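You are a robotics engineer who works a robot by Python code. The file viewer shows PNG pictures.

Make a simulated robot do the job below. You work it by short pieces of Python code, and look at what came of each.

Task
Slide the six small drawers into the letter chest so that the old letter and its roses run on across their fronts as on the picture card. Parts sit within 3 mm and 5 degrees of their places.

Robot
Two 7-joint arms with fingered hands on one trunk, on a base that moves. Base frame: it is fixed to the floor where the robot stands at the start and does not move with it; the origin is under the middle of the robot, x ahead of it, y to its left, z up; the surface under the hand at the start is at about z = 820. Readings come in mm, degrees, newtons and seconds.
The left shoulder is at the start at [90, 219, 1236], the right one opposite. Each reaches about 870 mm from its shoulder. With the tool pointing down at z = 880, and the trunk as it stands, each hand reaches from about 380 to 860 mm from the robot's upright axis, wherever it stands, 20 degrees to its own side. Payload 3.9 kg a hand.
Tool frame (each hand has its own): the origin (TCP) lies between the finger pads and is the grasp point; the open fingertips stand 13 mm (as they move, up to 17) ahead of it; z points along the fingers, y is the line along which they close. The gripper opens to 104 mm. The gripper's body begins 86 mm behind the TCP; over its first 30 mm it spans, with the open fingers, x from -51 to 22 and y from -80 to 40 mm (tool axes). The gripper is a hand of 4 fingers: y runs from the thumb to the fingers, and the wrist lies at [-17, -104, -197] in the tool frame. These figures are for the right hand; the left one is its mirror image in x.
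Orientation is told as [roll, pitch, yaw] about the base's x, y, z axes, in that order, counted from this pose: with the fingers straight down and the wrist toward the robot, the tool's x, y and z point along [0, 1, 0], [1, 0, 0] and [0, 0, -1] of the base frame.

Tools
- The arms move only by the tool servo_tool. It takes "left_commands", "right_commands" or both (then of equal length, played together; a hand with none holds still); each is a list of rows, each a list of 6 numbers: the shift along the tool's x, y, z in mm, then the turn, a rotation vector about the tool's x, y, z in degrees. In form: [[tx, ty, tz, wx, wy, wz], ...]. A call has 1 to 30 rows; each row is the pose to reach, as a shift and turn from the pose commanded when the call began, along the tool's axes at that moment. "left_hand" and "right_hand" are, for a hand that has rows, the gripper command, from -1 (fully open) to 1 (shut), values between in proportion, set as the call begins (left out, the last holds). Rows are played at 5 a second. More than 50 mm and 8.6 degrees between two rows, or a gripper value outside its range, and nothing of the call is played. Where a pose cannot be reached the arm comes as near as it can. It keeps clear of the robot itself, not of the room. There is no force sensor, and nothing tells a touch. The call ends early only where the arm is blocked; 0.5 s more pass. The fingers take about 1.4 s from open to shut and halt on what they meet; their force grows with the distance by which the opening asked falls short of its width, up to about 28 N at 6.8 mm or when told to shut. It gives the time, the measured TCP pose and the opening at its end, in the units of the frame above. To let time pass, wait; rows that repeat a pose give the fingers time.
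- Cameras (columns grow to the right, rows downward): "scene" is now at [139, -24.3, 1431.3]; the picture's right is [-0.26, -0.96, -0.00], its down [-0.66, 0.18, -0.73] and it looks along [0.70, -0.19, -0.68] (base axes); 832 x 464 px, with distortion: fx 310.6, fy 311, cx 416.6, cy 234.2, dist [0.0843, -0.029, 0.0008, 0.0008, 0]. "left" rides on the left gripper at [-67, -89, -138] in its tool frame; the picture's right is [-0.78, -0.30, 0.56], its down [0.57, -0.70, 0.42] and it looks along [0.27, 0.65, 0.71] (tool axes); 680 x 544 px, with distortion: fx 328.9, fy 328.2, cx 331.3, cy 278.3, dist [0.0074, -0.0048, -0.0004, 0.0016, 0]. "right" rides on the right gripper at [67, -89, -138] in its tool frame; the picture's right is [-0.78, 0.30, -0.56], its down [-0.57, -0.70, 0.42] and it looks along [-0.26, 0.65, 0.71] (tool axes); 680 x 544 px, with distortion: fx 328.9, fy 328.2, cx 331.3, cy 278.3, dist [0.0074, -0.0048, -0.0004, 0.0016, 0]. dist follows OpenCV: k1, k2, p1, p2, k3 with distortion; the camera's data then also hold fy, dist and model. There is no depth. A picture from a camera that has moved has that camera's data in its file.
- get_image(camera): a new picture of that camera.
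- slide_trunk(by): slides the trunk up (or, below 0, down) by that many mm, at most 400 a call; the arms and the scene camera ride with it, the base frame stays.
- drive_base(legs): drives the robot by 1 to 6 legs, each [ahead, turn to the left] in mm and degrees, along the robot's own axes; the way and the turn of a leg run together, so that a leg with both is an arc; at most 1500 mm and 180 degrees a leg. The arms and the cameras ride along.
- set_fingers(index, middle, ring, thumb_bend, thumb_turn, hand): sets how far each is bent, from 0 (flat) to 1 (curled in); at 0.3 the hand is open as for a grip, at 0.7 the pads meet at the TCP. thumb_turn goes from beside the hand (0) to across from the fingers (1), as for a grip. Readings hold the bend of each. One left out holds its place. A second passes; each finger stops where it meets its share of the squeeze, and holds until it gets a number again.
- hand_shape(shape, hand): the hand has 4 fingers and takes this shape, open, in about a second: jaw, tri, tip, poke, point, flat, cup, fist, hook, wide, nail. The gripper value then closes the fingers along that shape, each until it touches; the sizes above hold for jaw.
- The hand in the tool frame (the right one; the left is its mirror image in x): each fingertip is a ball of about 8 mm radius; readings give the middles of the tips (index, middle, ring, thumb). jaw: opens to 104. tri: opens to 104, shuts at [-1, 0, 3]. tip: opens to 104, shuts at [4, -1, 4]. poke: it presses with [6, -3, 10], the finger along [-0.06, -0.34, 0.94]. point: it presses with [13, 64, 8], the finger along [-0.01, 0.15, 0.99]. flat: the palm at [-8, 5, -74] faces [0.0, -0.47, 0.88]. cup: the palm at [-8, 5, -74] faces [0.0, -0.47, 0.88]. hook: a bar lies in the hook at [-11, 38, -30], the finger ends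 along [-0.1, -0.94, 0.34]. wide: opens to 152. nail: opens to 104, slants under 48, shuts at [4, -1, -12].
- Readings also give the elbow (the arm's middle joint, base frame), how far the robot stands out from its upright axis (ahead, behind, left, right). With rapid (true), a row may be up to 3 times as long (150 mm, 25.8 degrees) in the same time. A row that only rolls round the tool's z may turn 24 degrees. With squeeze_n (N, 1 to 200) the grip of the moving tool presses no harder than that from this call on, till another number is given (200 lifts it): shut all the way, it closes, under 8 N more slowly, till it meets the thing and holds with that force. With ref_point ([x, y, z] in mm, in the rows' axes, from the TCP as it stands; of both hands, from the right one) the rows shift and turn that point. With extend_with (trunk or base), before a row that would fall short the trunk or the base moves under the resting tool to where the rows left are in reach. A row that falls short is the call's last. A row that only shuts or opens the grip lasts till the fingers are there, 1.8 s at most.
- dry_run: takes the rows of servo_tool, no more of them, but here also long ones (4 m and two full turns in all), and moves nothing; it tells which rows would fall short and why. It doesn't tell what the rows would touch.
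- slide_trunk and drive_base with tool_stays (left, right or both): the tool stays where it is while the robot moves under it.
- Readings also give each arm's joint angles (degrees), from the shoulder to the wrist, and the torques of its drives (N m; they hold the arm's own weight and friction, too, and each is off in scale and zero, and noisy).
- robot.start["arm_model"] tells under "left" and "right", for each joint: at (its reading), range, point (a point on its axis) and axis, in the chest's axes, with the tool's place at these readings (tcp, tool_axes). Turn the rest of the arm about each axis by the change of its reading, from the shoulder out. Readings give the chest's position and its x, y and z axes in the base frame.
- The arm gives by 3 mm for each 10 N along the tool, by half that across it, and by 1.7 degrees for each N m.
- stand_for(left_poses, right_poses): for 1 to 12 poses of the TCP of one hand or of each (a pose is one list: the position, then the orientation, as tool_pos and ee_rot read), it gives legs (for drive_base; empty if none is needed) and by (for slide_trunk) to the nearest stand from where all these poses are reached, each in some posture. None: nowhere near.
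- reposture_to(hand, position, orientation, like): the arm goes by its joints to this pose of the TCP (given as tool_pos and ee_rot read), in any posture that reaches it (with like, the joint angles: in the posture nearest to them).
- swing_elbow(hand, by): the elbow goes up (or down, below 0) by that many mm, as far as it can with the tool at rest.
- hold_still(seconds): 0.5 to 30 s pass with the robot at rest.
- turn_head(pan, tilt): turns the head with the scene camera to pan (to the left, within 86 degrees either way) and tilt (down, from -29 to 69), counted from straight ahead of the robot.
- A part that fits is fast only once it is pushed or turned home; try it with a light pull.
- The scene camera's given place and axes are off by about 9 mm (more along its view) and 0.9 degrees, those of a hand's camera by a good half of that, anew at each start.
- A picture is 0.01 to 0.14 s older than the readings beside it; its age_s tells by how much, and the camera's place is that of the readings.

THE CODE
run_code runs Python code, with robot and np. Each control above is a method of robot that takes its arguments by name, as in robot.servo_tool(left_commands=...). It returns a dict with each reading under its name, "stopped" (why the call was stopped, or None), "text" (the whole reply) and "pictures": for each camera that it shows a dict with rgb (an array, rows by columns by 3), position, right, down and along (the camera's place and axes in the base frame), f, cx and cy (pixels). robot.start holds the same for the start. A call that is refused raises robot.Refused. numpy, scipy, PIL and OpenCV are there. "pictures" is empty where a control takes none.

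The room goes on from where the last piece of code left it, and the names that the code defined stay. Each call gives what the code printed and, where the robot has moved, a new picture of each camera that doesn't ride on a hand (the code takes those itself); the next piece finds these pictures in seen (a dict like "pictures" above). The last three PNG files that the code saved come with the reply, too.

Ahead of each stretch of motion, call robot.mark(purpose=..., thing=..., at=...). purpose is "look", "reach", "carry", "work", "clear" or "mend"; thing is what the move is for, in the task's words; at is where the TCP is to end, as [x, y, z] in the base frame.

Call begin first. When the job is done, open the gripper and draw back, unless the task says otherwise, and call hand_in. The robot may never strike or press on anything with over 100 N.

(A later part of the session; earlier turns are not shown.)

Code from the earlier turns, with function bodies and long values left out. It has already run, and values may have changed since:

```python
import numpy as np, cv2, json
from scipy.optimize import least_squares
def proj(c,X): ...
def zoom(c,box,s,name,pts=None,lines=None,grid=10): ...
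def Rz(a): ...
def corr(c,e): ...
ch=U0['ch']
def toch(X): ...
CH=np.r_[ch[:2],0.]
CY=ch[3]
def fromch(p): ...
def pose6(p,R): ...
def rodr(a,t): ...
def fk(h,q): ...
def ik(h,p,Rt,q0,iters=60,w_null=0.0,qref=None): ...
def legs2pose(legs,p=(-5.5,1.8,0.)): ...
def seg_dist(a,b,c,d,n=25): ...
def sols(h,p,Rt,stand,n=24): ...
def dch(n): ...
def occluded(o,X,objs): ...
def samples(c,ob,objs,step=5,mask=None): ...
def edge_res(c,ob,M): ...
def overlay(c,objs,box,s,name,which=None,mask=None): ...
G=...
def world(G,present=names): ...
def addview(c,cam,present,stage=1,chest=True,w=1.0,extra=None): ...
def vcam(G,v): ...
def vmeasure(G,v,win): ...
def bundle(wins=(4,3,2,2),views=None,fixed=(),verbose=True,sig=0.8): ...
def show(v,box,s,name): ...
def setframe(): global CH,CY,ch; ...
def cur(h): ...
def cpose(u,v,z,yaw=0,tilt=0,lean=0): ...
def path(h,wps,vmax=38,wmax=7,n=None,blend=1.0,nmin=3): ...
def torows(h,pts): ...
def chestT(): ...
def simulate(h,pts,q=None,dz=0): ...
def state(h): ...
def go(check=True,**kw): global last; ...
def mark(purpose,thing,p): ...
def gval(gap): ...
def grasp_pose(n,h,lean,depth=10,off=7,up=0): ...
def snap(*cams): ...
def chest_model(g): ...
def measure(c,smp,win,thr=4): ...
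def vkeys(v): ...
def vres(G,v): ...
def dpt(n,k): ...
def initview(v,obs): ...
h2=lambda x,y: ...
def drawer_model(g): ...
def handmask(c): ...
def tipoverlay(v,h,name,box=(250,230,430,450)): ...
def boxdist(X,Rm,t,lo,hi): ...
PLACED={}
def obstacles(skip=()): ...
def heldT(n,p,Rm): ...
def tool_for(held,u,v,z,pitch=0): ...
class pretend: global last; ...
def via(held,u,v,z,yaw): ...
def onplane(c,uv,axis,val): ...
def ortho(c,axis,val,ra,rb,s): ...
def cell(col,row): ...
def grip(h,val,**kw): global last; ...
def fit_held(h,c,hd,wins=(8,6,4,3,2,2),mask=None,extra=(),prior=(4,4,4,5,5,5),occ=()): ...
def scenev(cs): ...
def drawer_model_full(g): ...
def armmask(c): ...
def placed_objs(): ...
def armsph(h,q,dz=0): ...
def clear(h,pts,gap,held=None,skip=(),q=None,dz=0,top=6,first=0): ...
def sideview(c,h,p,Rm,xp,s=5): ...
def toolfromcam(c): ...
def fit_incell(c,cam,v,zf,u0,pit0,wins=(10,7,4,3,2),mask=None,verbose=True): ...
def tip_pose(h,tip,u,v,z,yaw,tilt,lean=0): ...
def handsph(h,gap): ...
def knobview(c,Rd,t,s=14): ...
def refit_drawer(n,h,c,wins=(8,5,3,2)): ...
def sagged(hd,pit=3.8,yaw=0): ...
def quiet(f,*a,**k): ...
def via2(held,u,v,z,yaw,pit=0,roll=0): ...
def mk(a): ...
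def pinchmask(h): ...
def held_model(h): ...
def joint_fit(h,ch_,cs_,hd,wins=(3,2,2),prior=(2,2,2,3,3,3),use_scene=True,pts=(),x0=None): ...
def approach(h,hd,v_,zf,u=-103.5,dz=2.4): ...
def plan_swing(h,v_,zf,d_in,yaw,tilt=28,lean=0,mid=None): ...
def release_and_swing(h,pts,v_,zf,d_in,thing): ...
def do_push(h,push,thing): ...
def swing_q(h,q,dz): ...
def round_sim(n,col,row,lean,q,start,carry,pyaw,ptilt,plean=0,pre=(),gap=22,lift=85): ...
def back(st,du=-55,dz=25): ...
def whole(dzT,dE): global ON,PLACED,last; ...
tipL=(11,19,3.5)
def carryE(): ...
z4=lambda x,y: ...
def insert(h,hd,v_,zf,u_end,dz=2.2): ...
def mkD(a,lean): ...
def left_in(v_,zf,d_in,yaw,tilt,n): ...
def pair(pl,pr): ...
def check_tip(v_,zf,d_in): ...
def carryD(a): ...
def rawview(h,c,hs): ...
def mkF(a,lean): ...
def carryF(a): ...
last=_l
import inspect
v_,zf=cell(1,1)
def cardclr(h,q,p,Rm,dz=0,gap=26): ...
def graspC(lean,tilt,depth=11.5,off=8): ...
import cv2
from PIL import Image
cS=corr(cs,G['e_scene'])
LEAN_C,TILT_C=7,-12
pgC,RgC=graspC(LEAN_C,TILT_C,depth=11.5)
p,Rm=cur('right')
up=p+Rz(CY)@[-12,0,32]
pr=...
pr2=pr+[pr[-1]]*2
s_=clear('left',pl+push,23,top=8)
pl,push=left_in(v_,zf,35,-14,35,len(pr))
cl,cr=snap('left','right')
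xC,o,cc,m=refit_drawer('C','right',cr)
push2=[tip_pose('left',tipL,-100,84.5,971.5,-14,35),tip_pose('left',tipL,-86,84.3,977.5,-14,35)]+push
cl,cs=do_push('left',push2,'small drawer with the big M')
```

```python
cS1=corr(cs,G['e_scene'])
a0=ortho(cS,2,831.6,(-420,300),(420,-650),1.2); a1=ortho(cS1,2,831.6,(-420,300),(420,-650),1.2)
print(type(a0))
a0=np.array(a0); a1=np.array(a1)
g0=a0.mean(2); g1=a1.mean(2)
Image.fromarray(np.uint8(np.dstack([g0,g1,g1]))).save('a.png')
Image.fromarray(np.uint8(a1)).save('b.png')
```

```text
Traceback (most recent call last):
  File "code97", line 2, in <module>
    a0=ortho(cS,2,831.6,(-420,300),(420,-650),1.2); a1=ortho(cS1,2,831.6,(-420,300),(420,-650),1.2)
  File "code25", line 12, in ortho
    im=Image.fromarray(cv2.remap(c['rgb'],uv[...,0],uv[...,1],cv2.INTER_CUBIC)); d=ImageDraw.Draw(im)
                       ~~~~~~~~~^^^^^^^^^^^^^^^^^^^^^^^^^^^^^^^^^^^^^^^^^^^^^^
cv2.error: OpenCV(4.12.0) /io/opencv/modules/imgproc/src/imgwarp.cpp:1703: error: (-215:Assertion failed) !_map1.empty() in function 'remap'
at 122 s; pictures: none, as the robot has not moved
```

```python
def top(c,z,s=1.2,ur=(300,-420),vr=(450,-650)):
    u=np.arange(ur[0],ur[1],-1/s); v=np.arange(vr[0],vr[1],-1/s); V,U=np.meshgrid(v,u)
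    Q=np.stack([U,V,np.full_like(U,z)],-1).reshape(-1,3); uv=proj(c,Q@Rz(CY).T+CH).reshape(*U.shape,2).astype(np.float32)
    return cv2.remap(c['rgb'],uv[...,0],uv[...,1],cv2.INTER_CUBIC)
a0=top(cS,831.6); a1=top(cS1,831.6)
g0=a0.mean(2); g1=a1.mean(2)
Image.fromarray(np.uint8(np.dstack([g0,g1,g1]))).save('a.png')
Image.fromarray(np.uint8(a1)).save('b.png')
print(cS['position'],cS1['position'])
```

```text
[ 230.88  -69.11 1444.86] [ 229.75  -69.6  1445.36]
at 122 s; pictures: a.png, b.png
```

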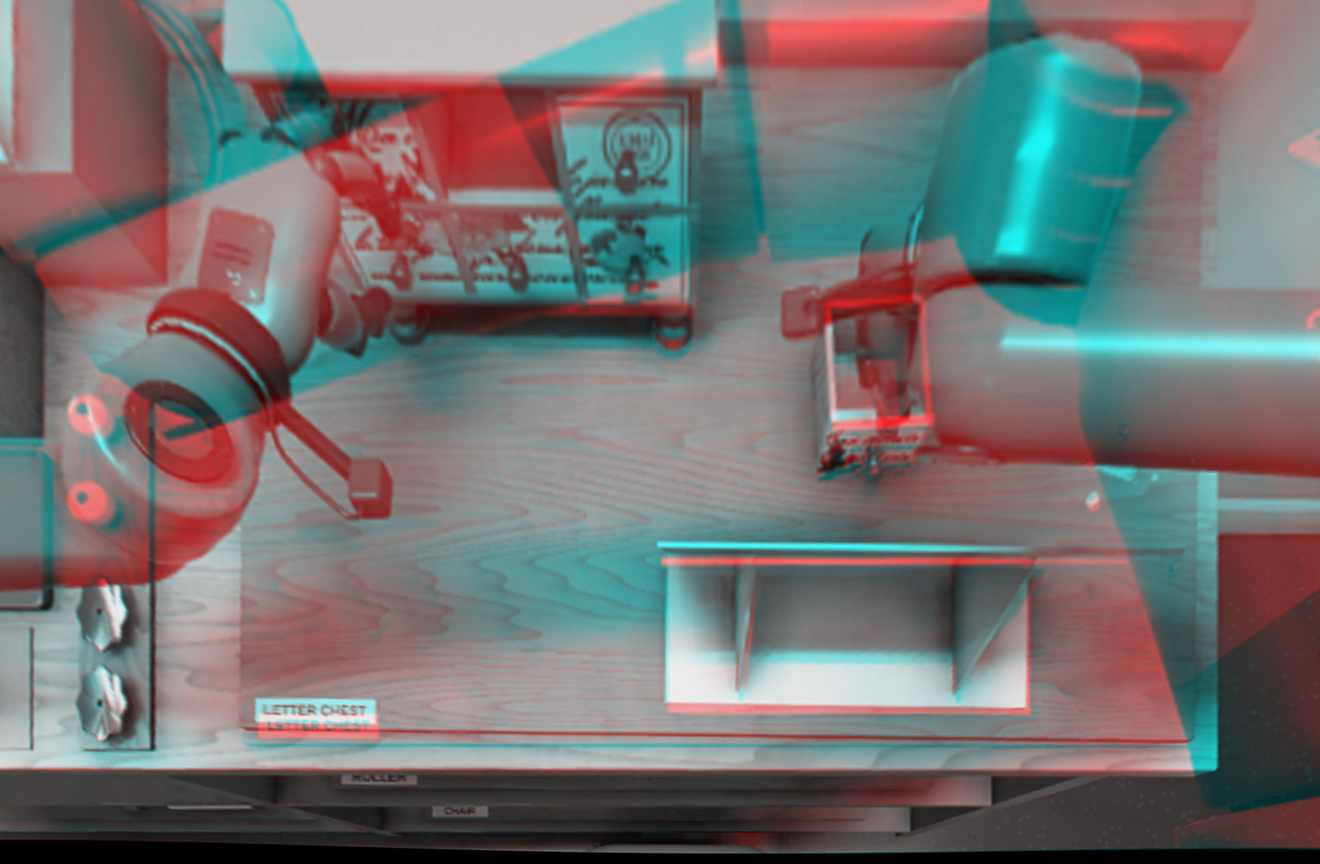

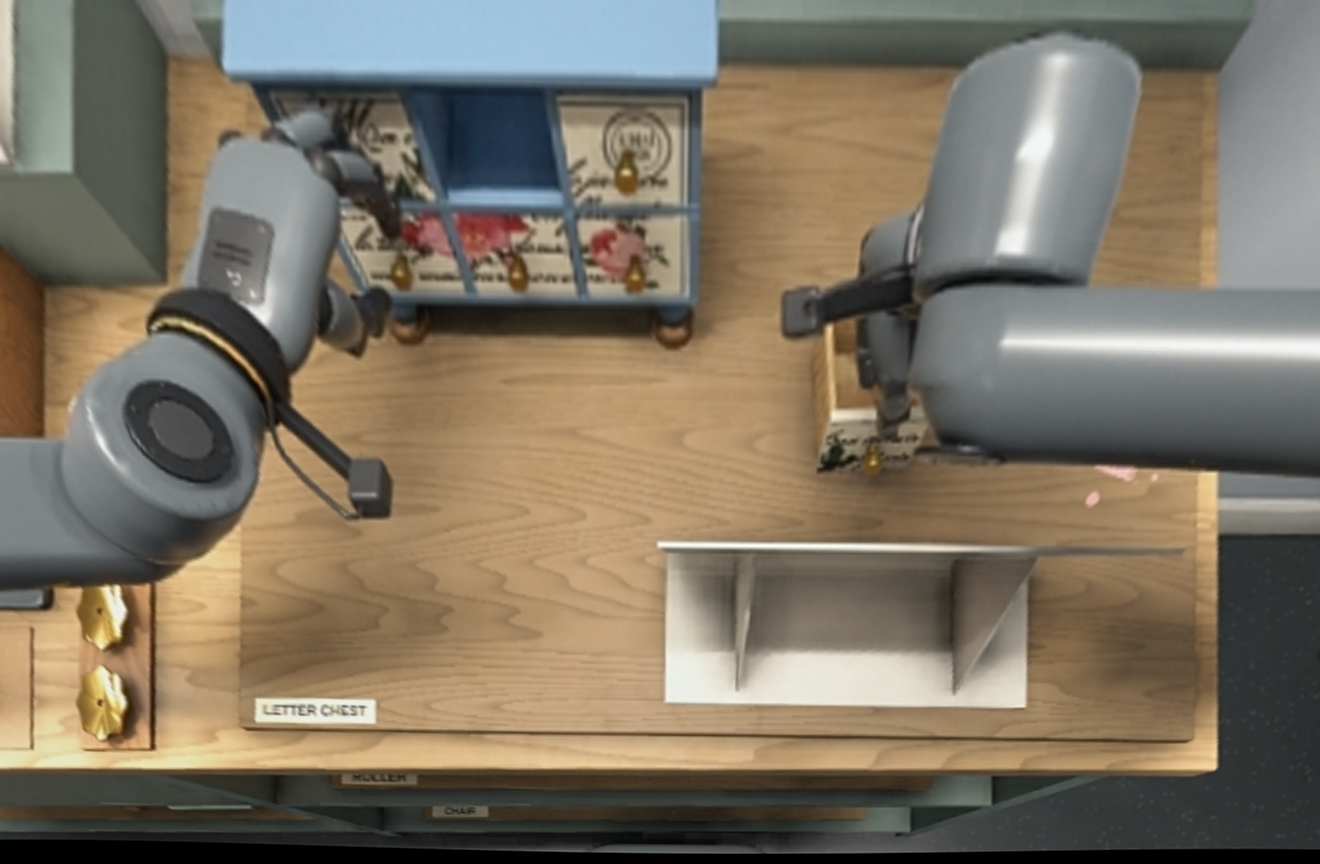

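```python
PLACED['F']=cell(1,1)
def fit_chest(views,x0=(8,0,0,-.7),wins=(8,5,3,2,2),camsd=(1.0,1.0,1.0,.1,.1,.1)):
    cm=chest_model(G['cg'])
    for c,_,_ in views: c['f32']=c['rgb'].astype(np.float32)
    ob=lambda x:(Rz(G['ch'][3]+x[3]),G['ch'][:3]+Rz(CY)@x[:3],*cm)
    x=np.r_[x0,np.zeros(6*len(views))]; pr=np.r_[20,20,.5,3,list(camsd)*len(views)]
    cam=lambda x,i: corr(views[i][0],G['e_'+views[i][1]]+x[4+6*i:10+6*i])
    for win in wins:
        o=ob(x); dR=Rz(x[3]); occ=[(dR@p_[0],o[1]+dR@(p_[1]-G['ch'][:3]),*p_[2:]) for p_ in placed_objs()]
        Ms=[measure(cam(x,i),samples(cam(x,i),o,[o]+occ,step=4,mask=views[i][2]),win) for i in range(len(views))]
        f=lambda x:np.r_[np.concatenate([(edge_res(cam(x,i),ob(x),M)-G['b_'+views[i][1]][0]*M[:,7])*np.sqrt(M[:,6]) for i,M in enumerate(Ms) if len(M)>2]),x/pr*.6]
        s_=least_squares(f,x,loss='cauchy',f_scale=max(.5,.25*win)); x=s_.x
    print('chest shift u,v,z,yaw',x[:4],[len(M) for M in Ms],np.median(np.abs(s_.fun)).round(2),'cams',x[4:])
    return x,ob(x),[cam(x,i) for i in range(len(views))]
cl,cr,cs=snap('left','right','scene')
V=[(cs,'scene',armmask(cs)),(cl,'left',handmask(cl)),(cr,'right',handmask(cr))]
for vv in (V[:1],V[1:2],V): x,o,cams=fit_chest(vv)
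overlay(cams[0],[o],(270,140,470,290),5,'a.png',mask=V[0][2]); overlay(cams[1],[o],(200,40,620,520),2.3,'b.png',mask=V[1][2])
xC,oC,cc,m=refit_drawer('C','right',cr,wins=(12,8,5,3,2)); overlay(cc,[oC],(150,100,500,480),2.5,'c.png',mask=m)
```

```text
chest shift u,v,z,yaw [11.71 -0.79 -0.07 -0.58] [60] 0.08 cams [-0.   -0.16 -0.23  0.   -0.01  0.01]
chest shift u,v,z,yaw [10.62  6.82 -0.05 -0.29] [382] 0.34 cams [-6.47 -0.15 -0.06 -0.57  0.01  0.58]
chest shift u,v,z,yaw [ 23.7    3.51 -11.5   -0.52] [61, 382, 52] 0.27 cams [-0.18  0.05 -0.03 -0.03 -0.02 -0.01  1.05  4.6  15.2  -0.43  0.18  0.63  0.29 -0.17 -0.41  0.01  0.01  0.  ]
C shift(ch) [-4.21  3.93 10.76] yaw -0.43 102 0.25
at 122 s; pictures: a.png, b.png, c.png
```

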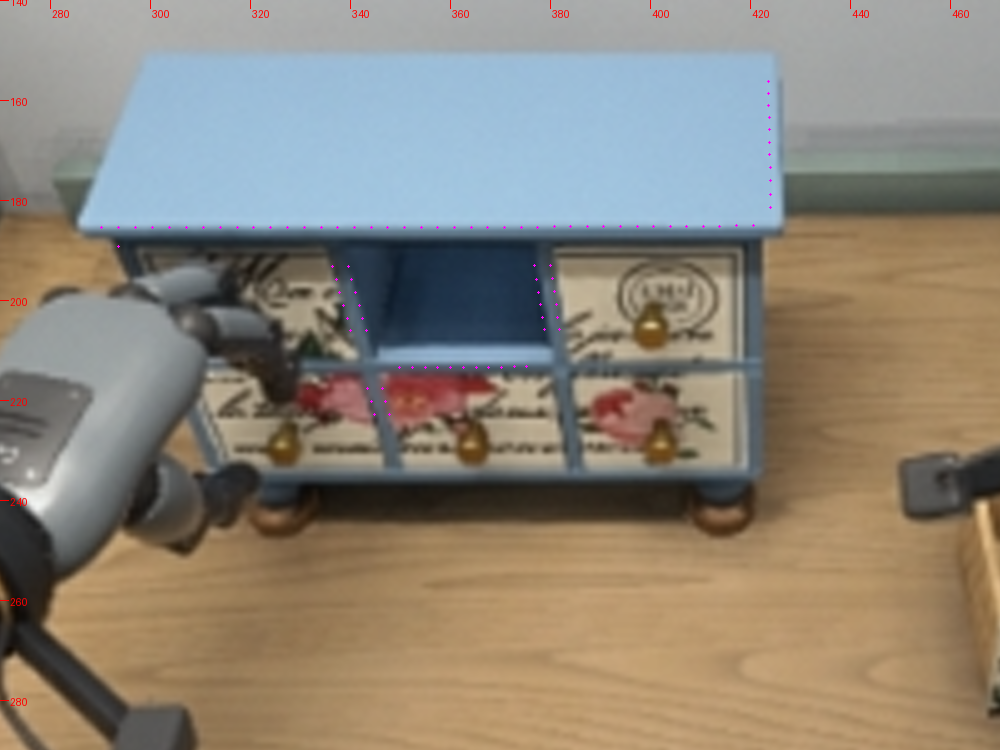

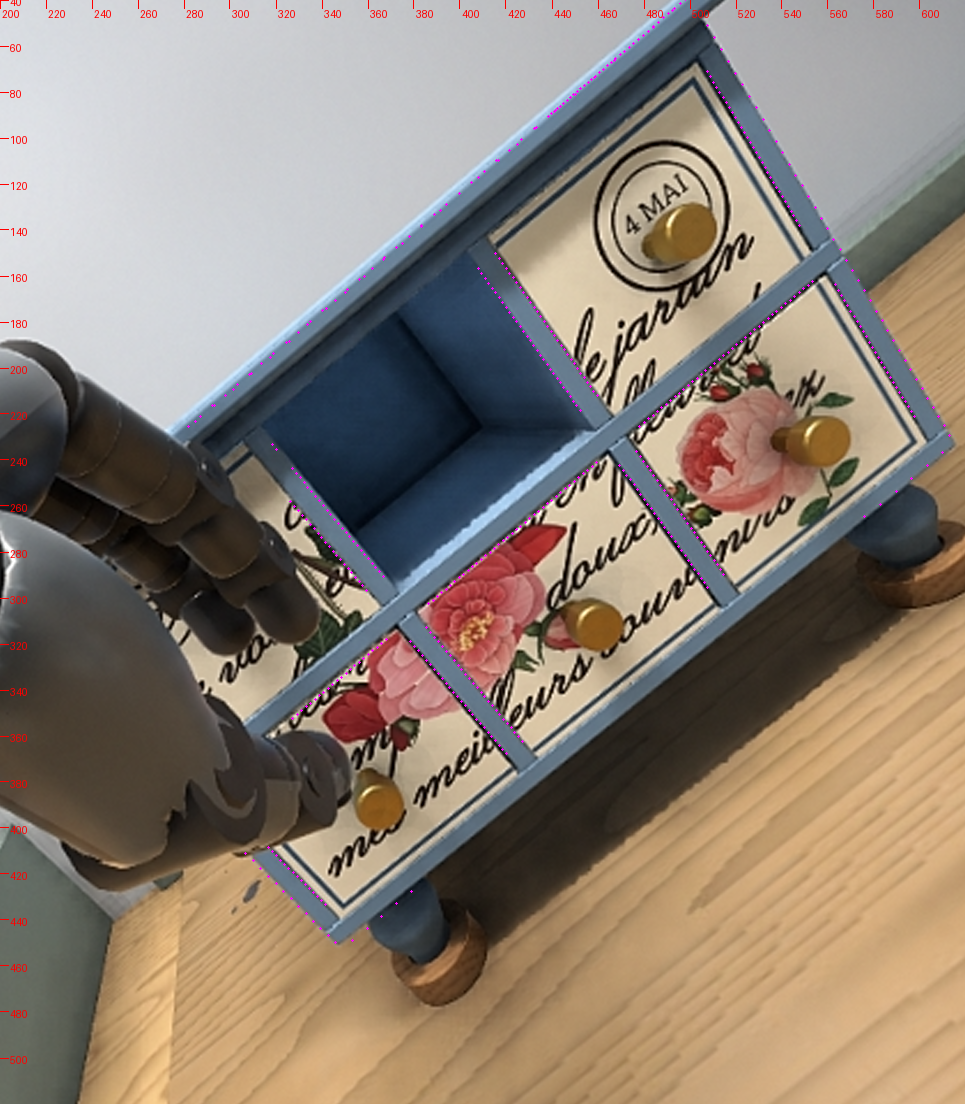

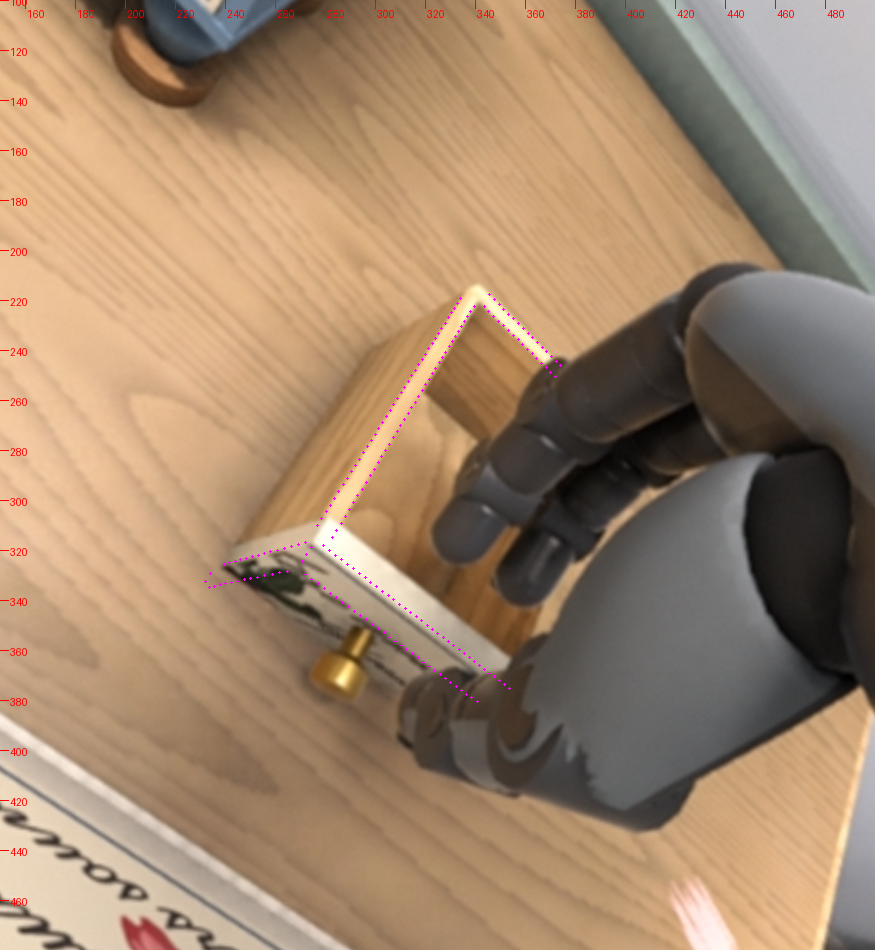

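```python
dC0=G['dC'].copy()
for du in (6,8,10):
    G['dC']=dC0+np.r_[(Rz(CY)@[du,-1.5,0])[:2],-.6]
    xC,oC,cc,m=refit_drawer('C','right',cr,wins=(4,3,2,2)); print(np.r_[xC[:2]-dC0[:2],0]@Rz(CY),xC[2]-dC0[2])
overlay(cc,[oC],(150,100,500,480),2.5,'c.png',mask=m)
for x0 in [(9,-1,0,-.6),(11.5,-1,0,-.6),(13,-1,0,-.6),(15,-1,0,-.6)]:
    x,o,cams=fit_chest(V[1:2],x0=x0,wins=(3,2,2))
    x,o,cams=fit_chest(V[2:],x0=x0,wins=(3,2,2))
cL=corr(cl,G['e_left']); o=(Rz(CY-.6),G['ch'][:3]+Rz(CY)@[11.5,-1,0],*chest_model(G['cg']))
overlay(cL,[o],(200,40,620,520),2.3,'b.png',mask=V[1][2])
overlay(corr(cr,G['e_right']),[o],(100,0,400,160),3.5,'a.png',mask=V[2][2])
```

```text
C shift(ch) [ 1.43  2.15 -2.03] yaw -0.1 131 0.21
[7.43 0.65 0.  ] -0.6969836675516987
C shift(ch) [-0.57  2.15 -2.03] yaw -0.1 131 0.21
[7.43 0.65 0.  ] -0.6955787901260422
C shift(ch) [-2.57  2.15 -2.03] yaw -0.09 131 0.22
[7.43 0.65 0.  ] -0.6949221180077636
chest shift u,v,z,yaw [11.46 -1.18  0.14 -1.14] [308] 0.16 cams [ 0.39  1.2   0.09  0.61 -0.02  0.16]
chest shift u,v,z,yaw [ 29.36  -3.62  -0.14 -11.2 ] [53] 0.2 cams [ 0.31 -0.1  -0.7   0.02 -0.01  0.02]
chest shift u,v,z,yaw [11.46 -1.19  0.15 -1.14] [308] 0.16 cams [ 0.4   1.14  0.09  0.6  -0.02  0.16]
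chest shift u,v,z,yaw [29.04 -1.21  0.03 -8.46] [52] 0.18 cams [-0.08  0.03  0.08  0.01  0.01  0.  ]
chest shift u,v,z,yaw [11.46 -1.19  0.15 -1.14] [308] 0.16 cams [ 0.4   1.15  0.09  0.6  -0.02  0.16]
chest shift u,v,z,yaw [27.52 -0.54  0.09 -7.19] [53] 0.14 cams [-0.23  0.09  0.31  0.    0.01 -0.  ]
chest shift u,v,z,yaw [12.25  2.21  0.15 -0.24] [308] 0.15 cams [ 0.44  1.01  0.09  0.02 -0.69 -0.02]
chest shift u,v,z,yaw [15.92  1.27 -0.11 -0.63] [52] 0.23 cams [ 0.25 -0.07 -0.43  0.02  0.01  0.01]
at 122 s; pictures: c.png, b.png, a.png
```

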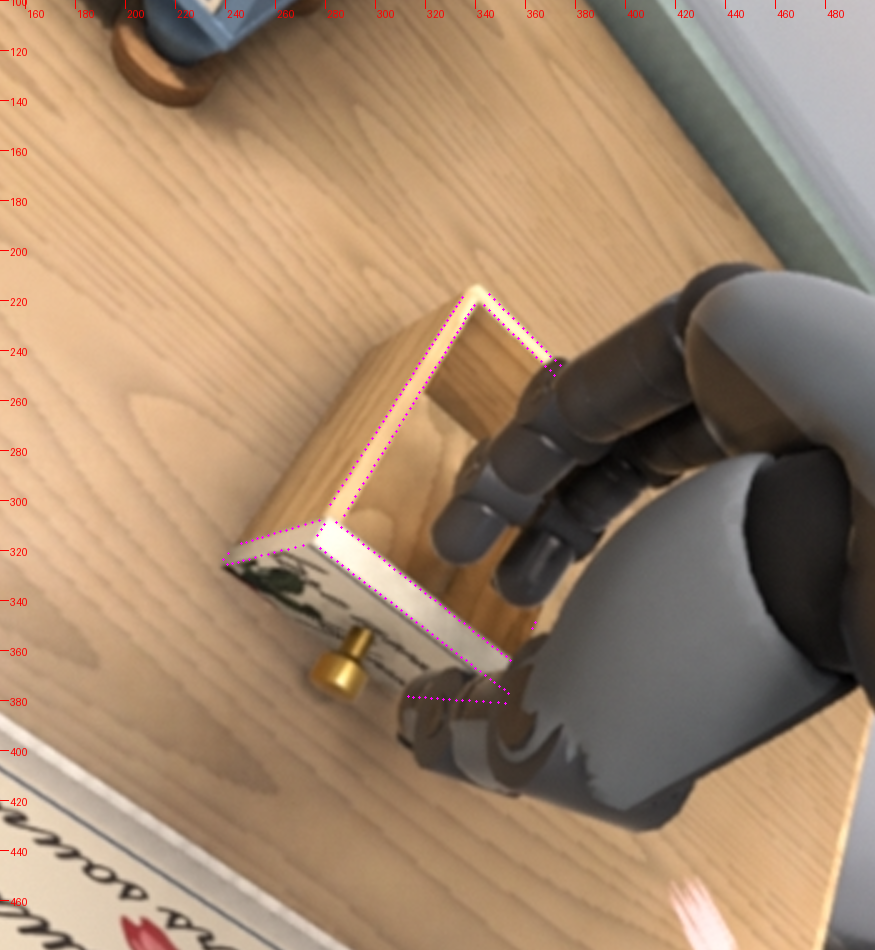

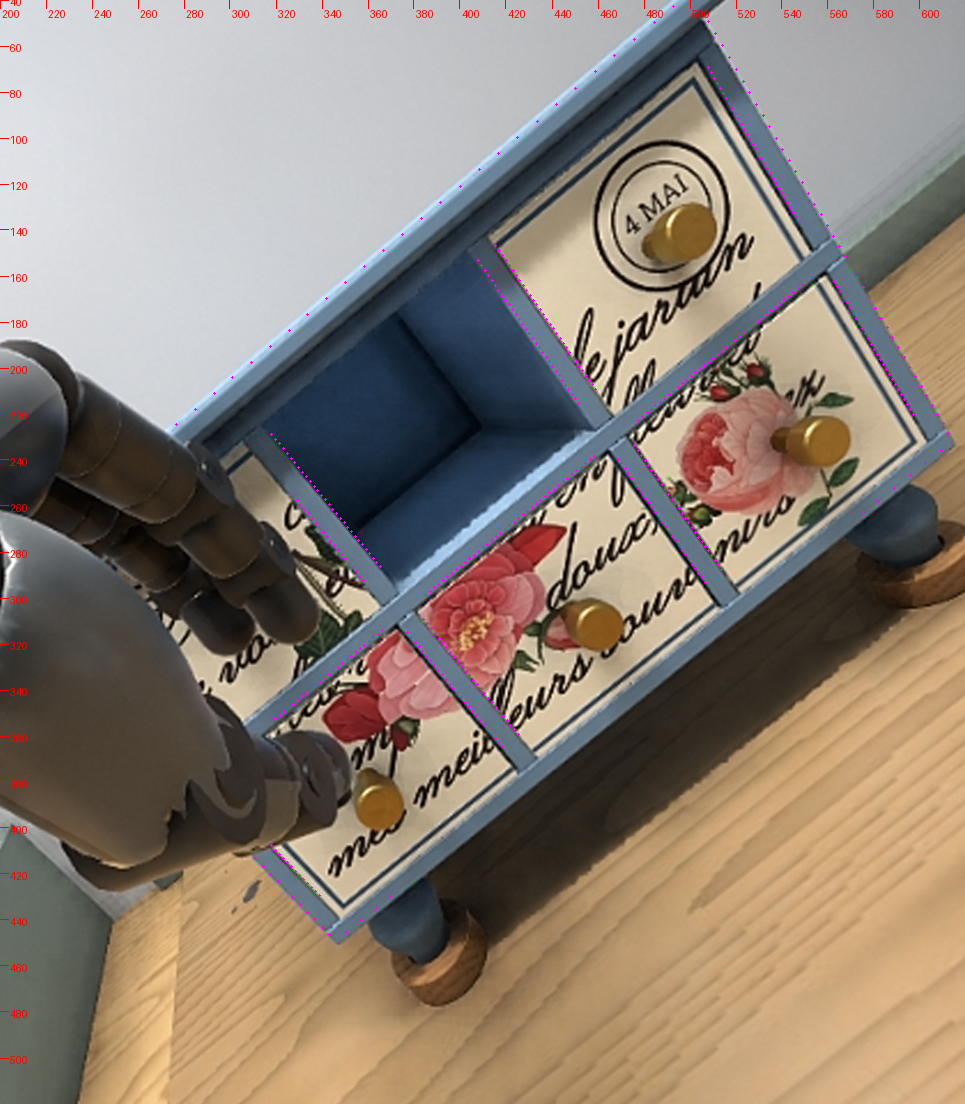

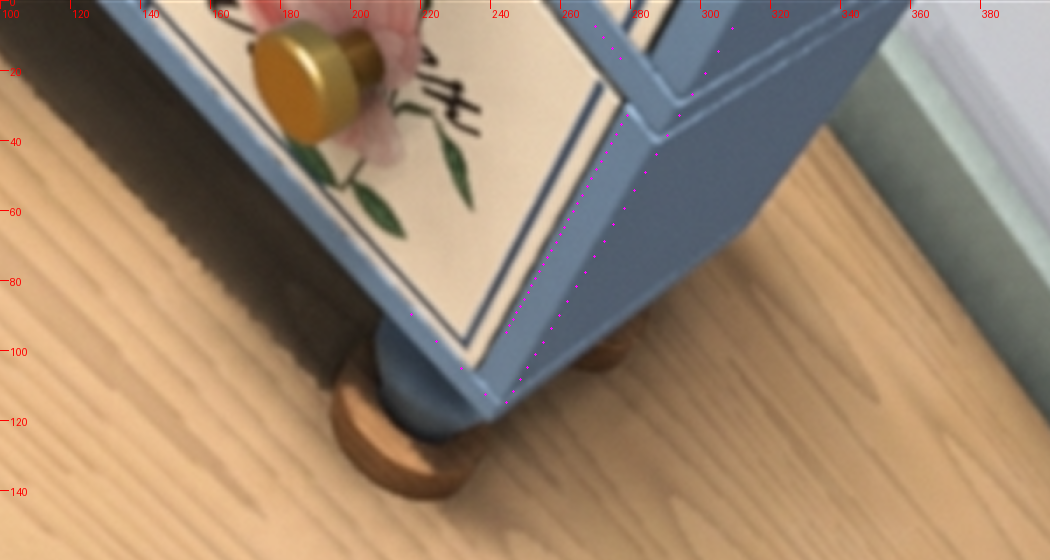

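```python
ch_old=G['ch'].copy(); CH_old=CH.copy(); CY_old=CY
def set_chest(du,dv,dyaw):
    global ch,CH,CY
    G['ch']=G['ch']+np.r_[Rz(CY)@[du,dv,0],dyaw]; ch=G['ch'].copy(); CH=np.r_[ch[:2],0]; CY=ch[3]
set_chest(11,-.8,-.65)
G['dC']=dC0+np.r_[(Rz(CY)@[6.8,1.0,0])[:2],-.68]
print('C in ch',toch(np.r_[G['dC'][:2],0]),G['dC'][2]-CY)
pgC,RgC=graspC(LEAN_C,TILT_C,depth=11.5)
p1=path('right',[(pgC+[0,0,26],RgC),(pgC,RgC)],vmax=10)
p,Rm=cur('left'); PARK2=cpose(-135,305,1000,4,32,0)
pl=path('left',[(p+Rz(CY)@[-45,22,2],Rm),PARK2],vmax=34,blend=.8)
print(len(pl),len(p1)); n=max(len(pl),len(p1)); pr=[cur('right')]*(n-len(p1))+p1; pl=pl+[pl[-1]]*(n-len(pl))
s_=clear('left',pl,23,first=2); print(np.round([s[0] for s in s_[::2]])); clear('right',p1,25,skip=('C',),top=8)
# right arm at the middle cell against the parked left arm
v_,zf=cell(0,1); hsC=sagged(heldT('C',pgC,RgC),18,-2)
pair([pl[-1]]*3,[via(hsC,-115,0,zf+3,0)]*2+[via(hsC,-63,0,zf+3,0)])
print(robot.dry_run(left_commands=torows('left',pl),right_commands=torows('right',pr))['text'][:100])
```

```text
C in ch [[-102.23 -267.61    0.  ]] 3.590111741818788
10 7
left sim: max err 0.0 min card 258 end q [  67.  125. -114.  125.  -66.  -28.  161.] elbow [-574.  372. 1341.] wrist [-328.  308. 1111.]
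   clear: [(59, 'Fknob', 'i0', 2), (64, 'chesttop', 'm2', 2), (71, 'chest', 'm2', 2), (86, 'Eknob', 'i0', 2), (101, 'pink', 'm0', 9), (127, 'Dknob', 'i0', 2)]
[[  70.   90. -113.  127.  -44.  -44.  135.]
 [  67.  100. -115.  132.  -52.  -43.  139.]
 [  66.  111. -115.  131.  -57.  -38.  146.]
 [  66.  120. -115.  129.  -62.  -32.  154.]
 [  66.  124. -115.  126.  -65.  -28.  160.]]
right sim: max err 0.0 min card 115 end q [ 60.  66. -85. 125.  40. -70.  79.] elbow [-321. -552. 1199.] wrist [-160. -256. 1100.]
   clear: [(16, 'card', 'fore', 6), (37, 'table', 'i0', 6), (51, 'cardback', 'fore', 6), (106, 'chesttop', 'palm', 1), (108, 'chest', 'i3', 6), (138, 'Aknob', 'i3', 2), (138, 'Bknob', 'i3', 6), (191, 'otherarm', 'cam', 3)]
arm to arm [118. 118. 145.]
every row is in reach
left fingertips at the last pose, as now bent (base frame): [[713.0, 188.0, 10
at 122 s; pictures: scene
```

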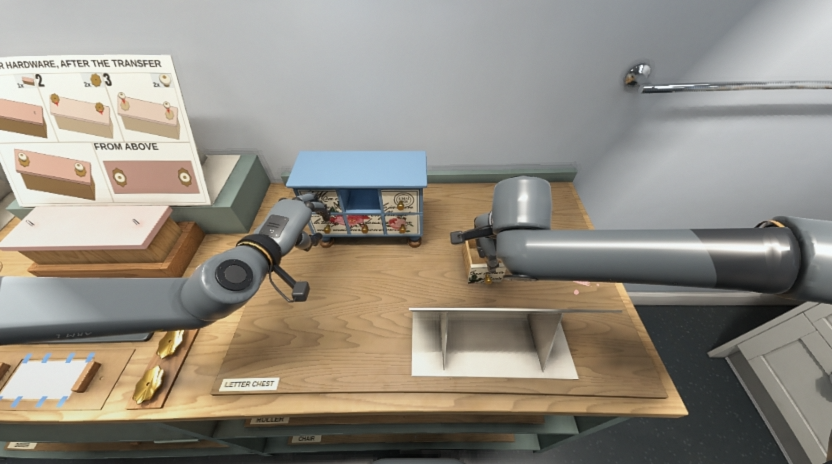

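```python
mark('clear','small drawer with the big M',PARK2[0])
go(left=pl)
cl,cr,cs=snap('left','right','scene')
V=[(cs,'scene',armmask(cs)),(cl,'left',handmask(cl)),(cr,'right',handmask(cr))]
x,o,cams=fit_chest(V[:1],x0=(0,0,0,0),wins=(4,3,2,2))
overlay(cams[0],[o],(270,140,470,290),5,'a.png',mask=V[0][2])
x2,o2,cams=fit_chest(V[1:2],x0=x[:4],wins=(3,2,2))
overlay(cams[0],[o2],(330,40,680,400),2.8,'b.png',mask=V[1][2])
xC,oC,cc,m=refit_drawer('C','right',cr,wins=(4,3,2,2)); overlay(cc,[oC],(150,100,500,480),2,'c.png',mask=m)
```

```text
t 124.0 stopped None
left tcp(ch) [-130.87  305.6  1001.6 ] rpy [  0.1  -31.7    3.98] gap 23.9 q [  62.   124.2 -109.6  125.1  -64.3  -27.9  160.9] elbow [-570.  370. 1347.] card 395 trunk 1232.8 
   tips [[-8.3, 19.2, 3.8], [11.0, 19.0, 4.2], [29.9, -7.1, -53.2], [-0.2, -19.5, 3.3]] bend [0.61, 0.61, 0.95, 0.6, 1.0]
chest shift u,v,z,yaw [-1.8   0.03  0.05  0.29] [60] 0.16 cams [ 0.    0.12  0.15  0.01 -0.    0.  ]
chest shift u,v,z,yaw [-5.15  3.62 -0.08  1.62] [93] 0.12 cams [-0.2  -0.26 -0.08 -0.7   0.01  0.01]
C shift(ch) [-1.25 -0.78 -0.61] yaw 0.0 126 0.18
at 124 s; pictures: scene, a.png, b.png, c.png
```

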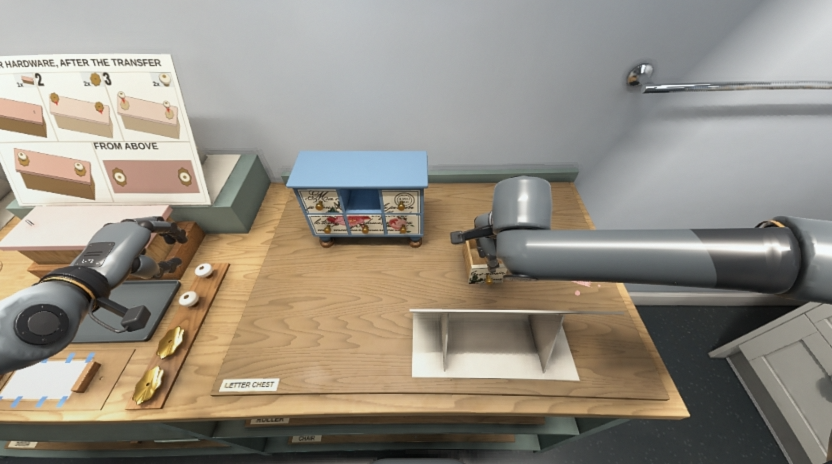

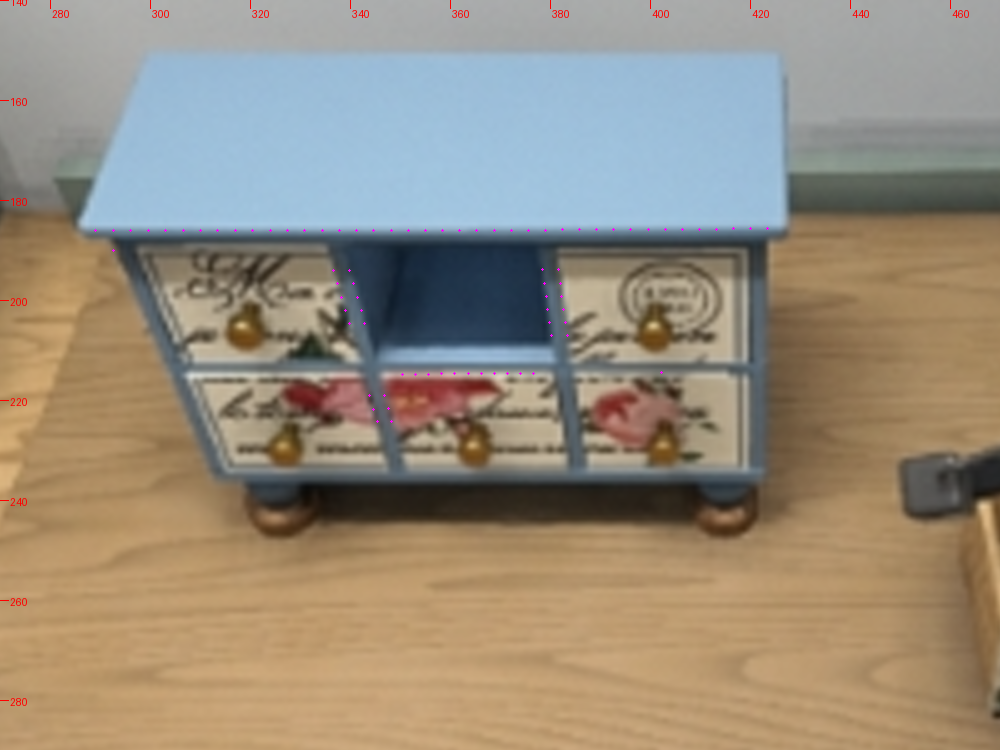

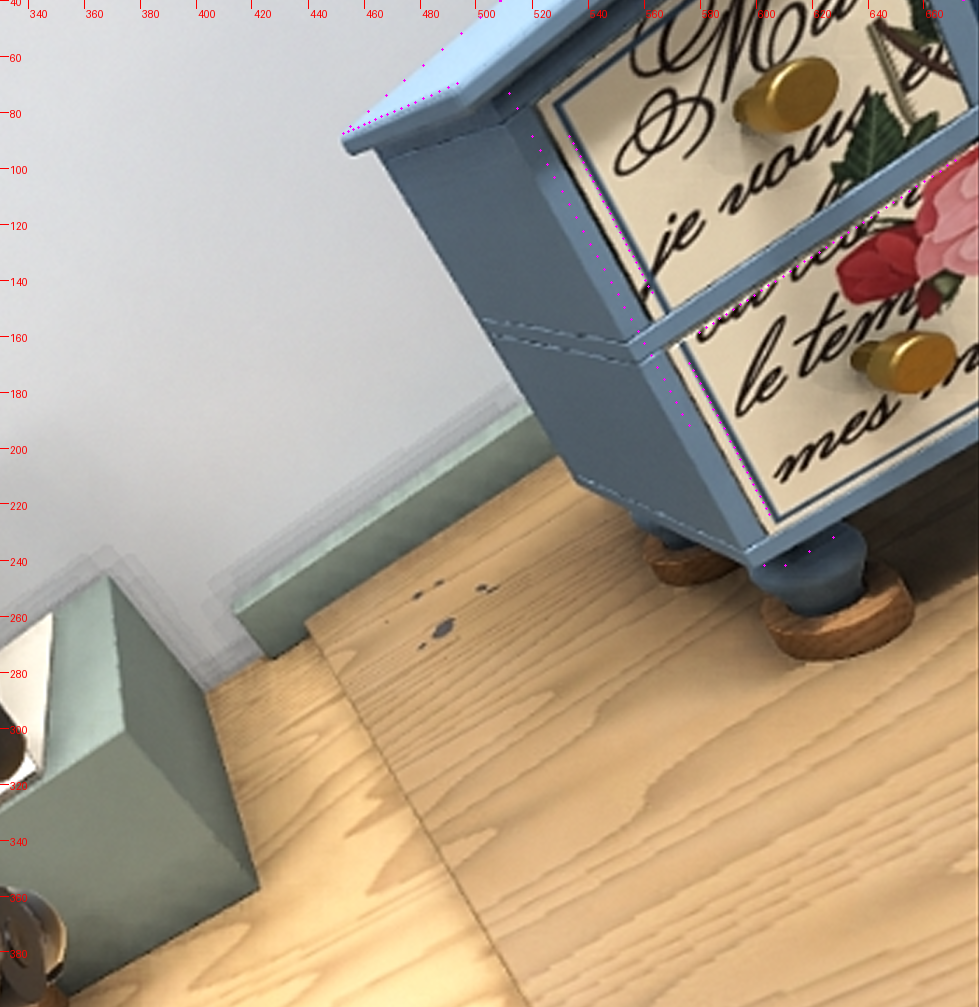

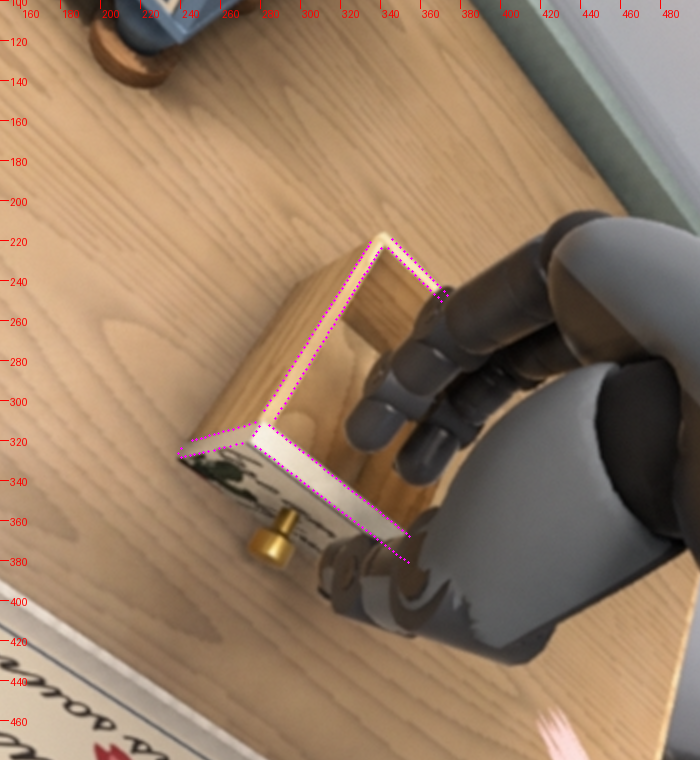

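```python
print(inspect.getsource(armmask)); m0=armmask(cs); print(type(m0), getattr(m0,'shape',None), getattr(m0,'dtype',None))
x,o,cams=fit_chest([(cs,'scene',None)],x0=(-1.8,0,0,0),wins=(3,2,2),camsd=(.5,.5,.5,.05,.05,.05))
overlay(cams[0],[o],(270,140,470,290),5,'a.png')
for x0 in [(-2,0,0,0),(-1,1,0,0),(-3,-1,0,0),(0,0,0,0)]:
    x2,o2,cams=fit_chest(V[1:2],x0=x0,wins=(2,2,2))
overlay(corr(cl,G['e_left']),[o],(330,0,680,400),2.8,'b.png',mask=V[1][2])
```

```text
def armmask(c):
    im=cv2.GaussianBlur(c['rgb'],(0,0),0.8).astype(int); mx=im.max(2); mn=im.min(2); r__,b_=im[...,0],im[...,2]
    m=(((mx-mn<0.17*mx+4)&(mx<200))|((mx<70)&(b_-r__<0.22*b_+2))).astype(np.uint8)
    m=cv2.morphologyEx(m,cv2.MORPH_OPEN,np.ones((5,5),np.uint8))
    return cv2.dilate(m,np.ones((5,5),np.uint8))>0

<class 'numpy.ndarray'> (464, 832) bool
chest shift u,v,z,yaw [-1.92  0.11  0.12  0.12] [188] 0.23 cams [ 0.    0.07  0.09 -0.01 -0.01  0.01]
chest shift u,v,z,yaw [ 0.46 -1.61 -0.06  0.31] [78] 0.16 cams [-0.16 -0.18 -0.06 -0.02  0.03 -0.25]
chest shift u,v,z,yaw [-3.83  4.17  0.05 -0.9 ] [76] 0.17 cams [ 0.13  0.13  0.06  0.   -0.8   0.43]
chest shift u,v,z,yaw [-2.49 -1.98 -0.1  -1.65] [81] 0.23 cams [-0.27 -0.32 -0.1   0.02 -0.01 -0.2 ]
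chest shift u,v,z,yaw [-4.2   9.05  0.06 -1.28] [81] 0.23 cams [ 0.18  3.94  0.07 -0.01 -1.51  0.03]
at 124 s; pictures: a.png, b.png
```

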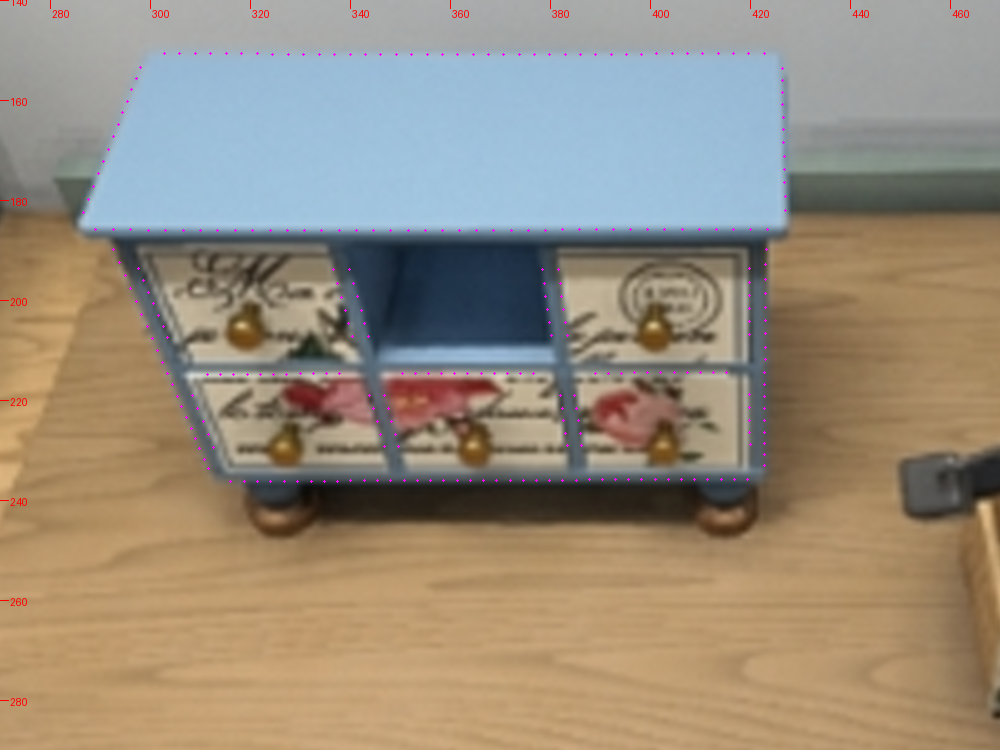

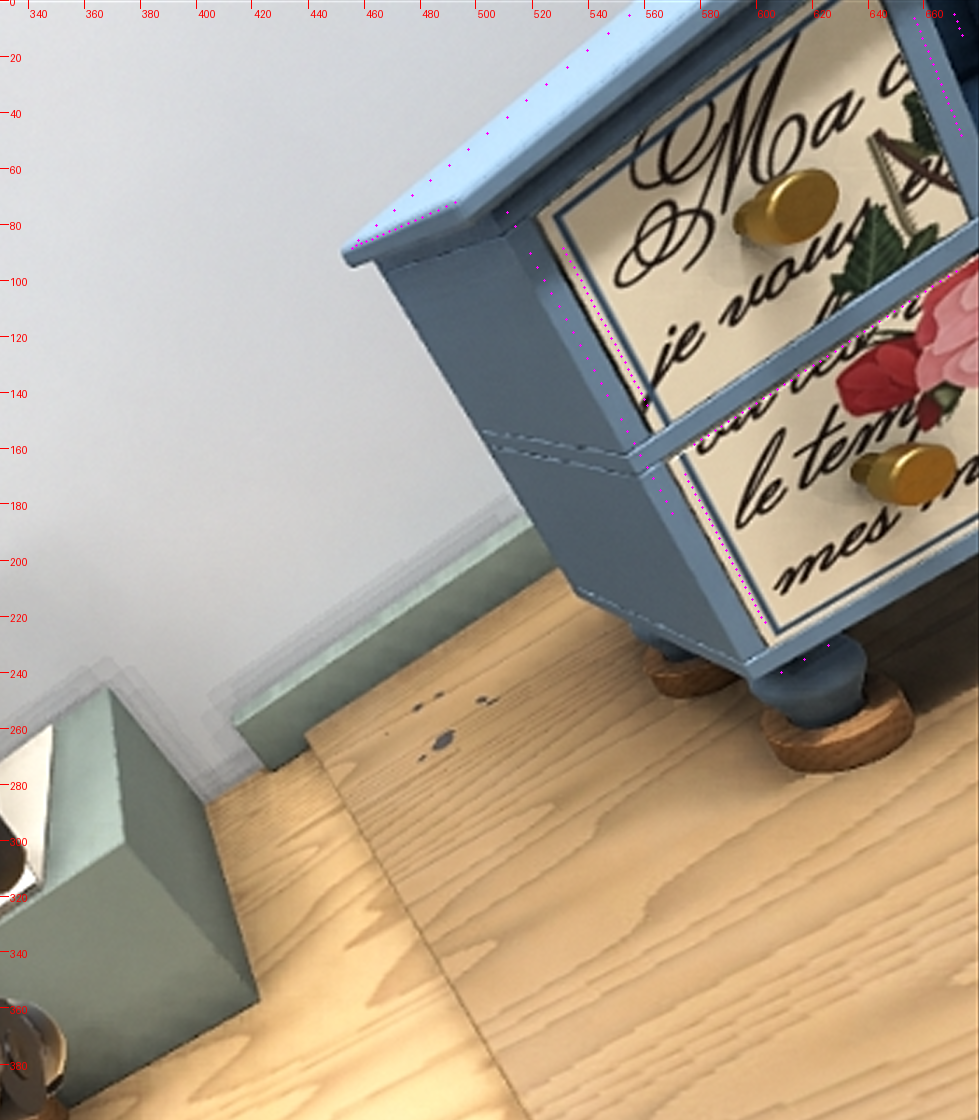

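```python
set_chest(x[0],x[1],x[3]); G['dC']=xC[:3].copy()
print('C in ch',toch(np.r_[G['dC'][:2],0]),G['dC'][2]-CY)
pgC,RgC=graspC(LEAN_C,-12.5,depth=12)
pgC=pgC+Rz(CY)@[1.0,0,0]
p1=path('right',[(pgC+[0,0,28],RgC),(pgC,RgC)],vmax=10)
clear('right',p1,25,skip=('C',),top=4)
Rd,t=Rz(G['dC'][2]),np.r_[G['dC'][:2],G['zt'][0]]
print('tips in drawer frame',[np.round(Rd.T@(pgC+RgC@np.array(a)-t),1) for a in last['right_fingertips']])
mark('reach','last small drawer (top middle)',pgC)
go(right=p1)
cr,cs=snap('right','scene')
xC,oC,cc,m=refit_drawer('C','right',cr,wins=(4,3,2)); overlay(cc,[oC],(150,100,500,480),2.5,'a.png',mask=m)
p,Rm=cur('right'); print('tips in drawer frame',[np.round(oC[0].T@(p+Rm@np.array(a)-oC[1]),1) for a in last['right_fingertips']])
```

```text
C in ch [[-102.15 -268.27    0.  ]] 3.4659004596125413
right sim: max err 0.0 min card 116 end q [ 60.  66. -85. 125.  41. -70.  78.] elbow [-319. -552. 1200.] wrist [-157. -256. 1100.]
   clear: [(18, 'card', 'fore', 6), (36, 'table', 'i0', 6), (53, 'cardback', 'fore', 6), (105, 'chesttop', 'palm', 1)]
tips in drawer frame [array([22.6, 16.4, 44.6]), array([23.3, -2.8, 46.9]), array([  9.8, -15.8, 111.6]), array([-17.5,   7.7,  55.6])]
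t 125.9 stopped None
right tcp(ch) [ -97.24 -259.23  885.2 ] rpy [-7.3  12.7   3.15] gap 24.9 q [ 59.1  65.1 -84.7 123.9  40.6 -70.3  78.2] elbow [-317. -549. 1203.] card 118 trunk 1239.1 
   tips [[9.0, 19.2, 3.9], [-10.4, 19.4, 3.8], [-30.6, -7.8, -54.4], [0.1, -22.3, 2.9]] bend [0.61, 0.6, 0.95, 0.61, 1.0]
C shift(ch) [1.23 0.73 1.25] yaw -0.17 108 0.19
tips in drawer frame [array([21.8, 16.5, 43.2]), array([22.5, -2.8, 45.7]), array([  9.2, -15.4, 110.5]), array([-18.2,   7.9,  54.4])]
at 126 s; pictures: scene, a.png
```

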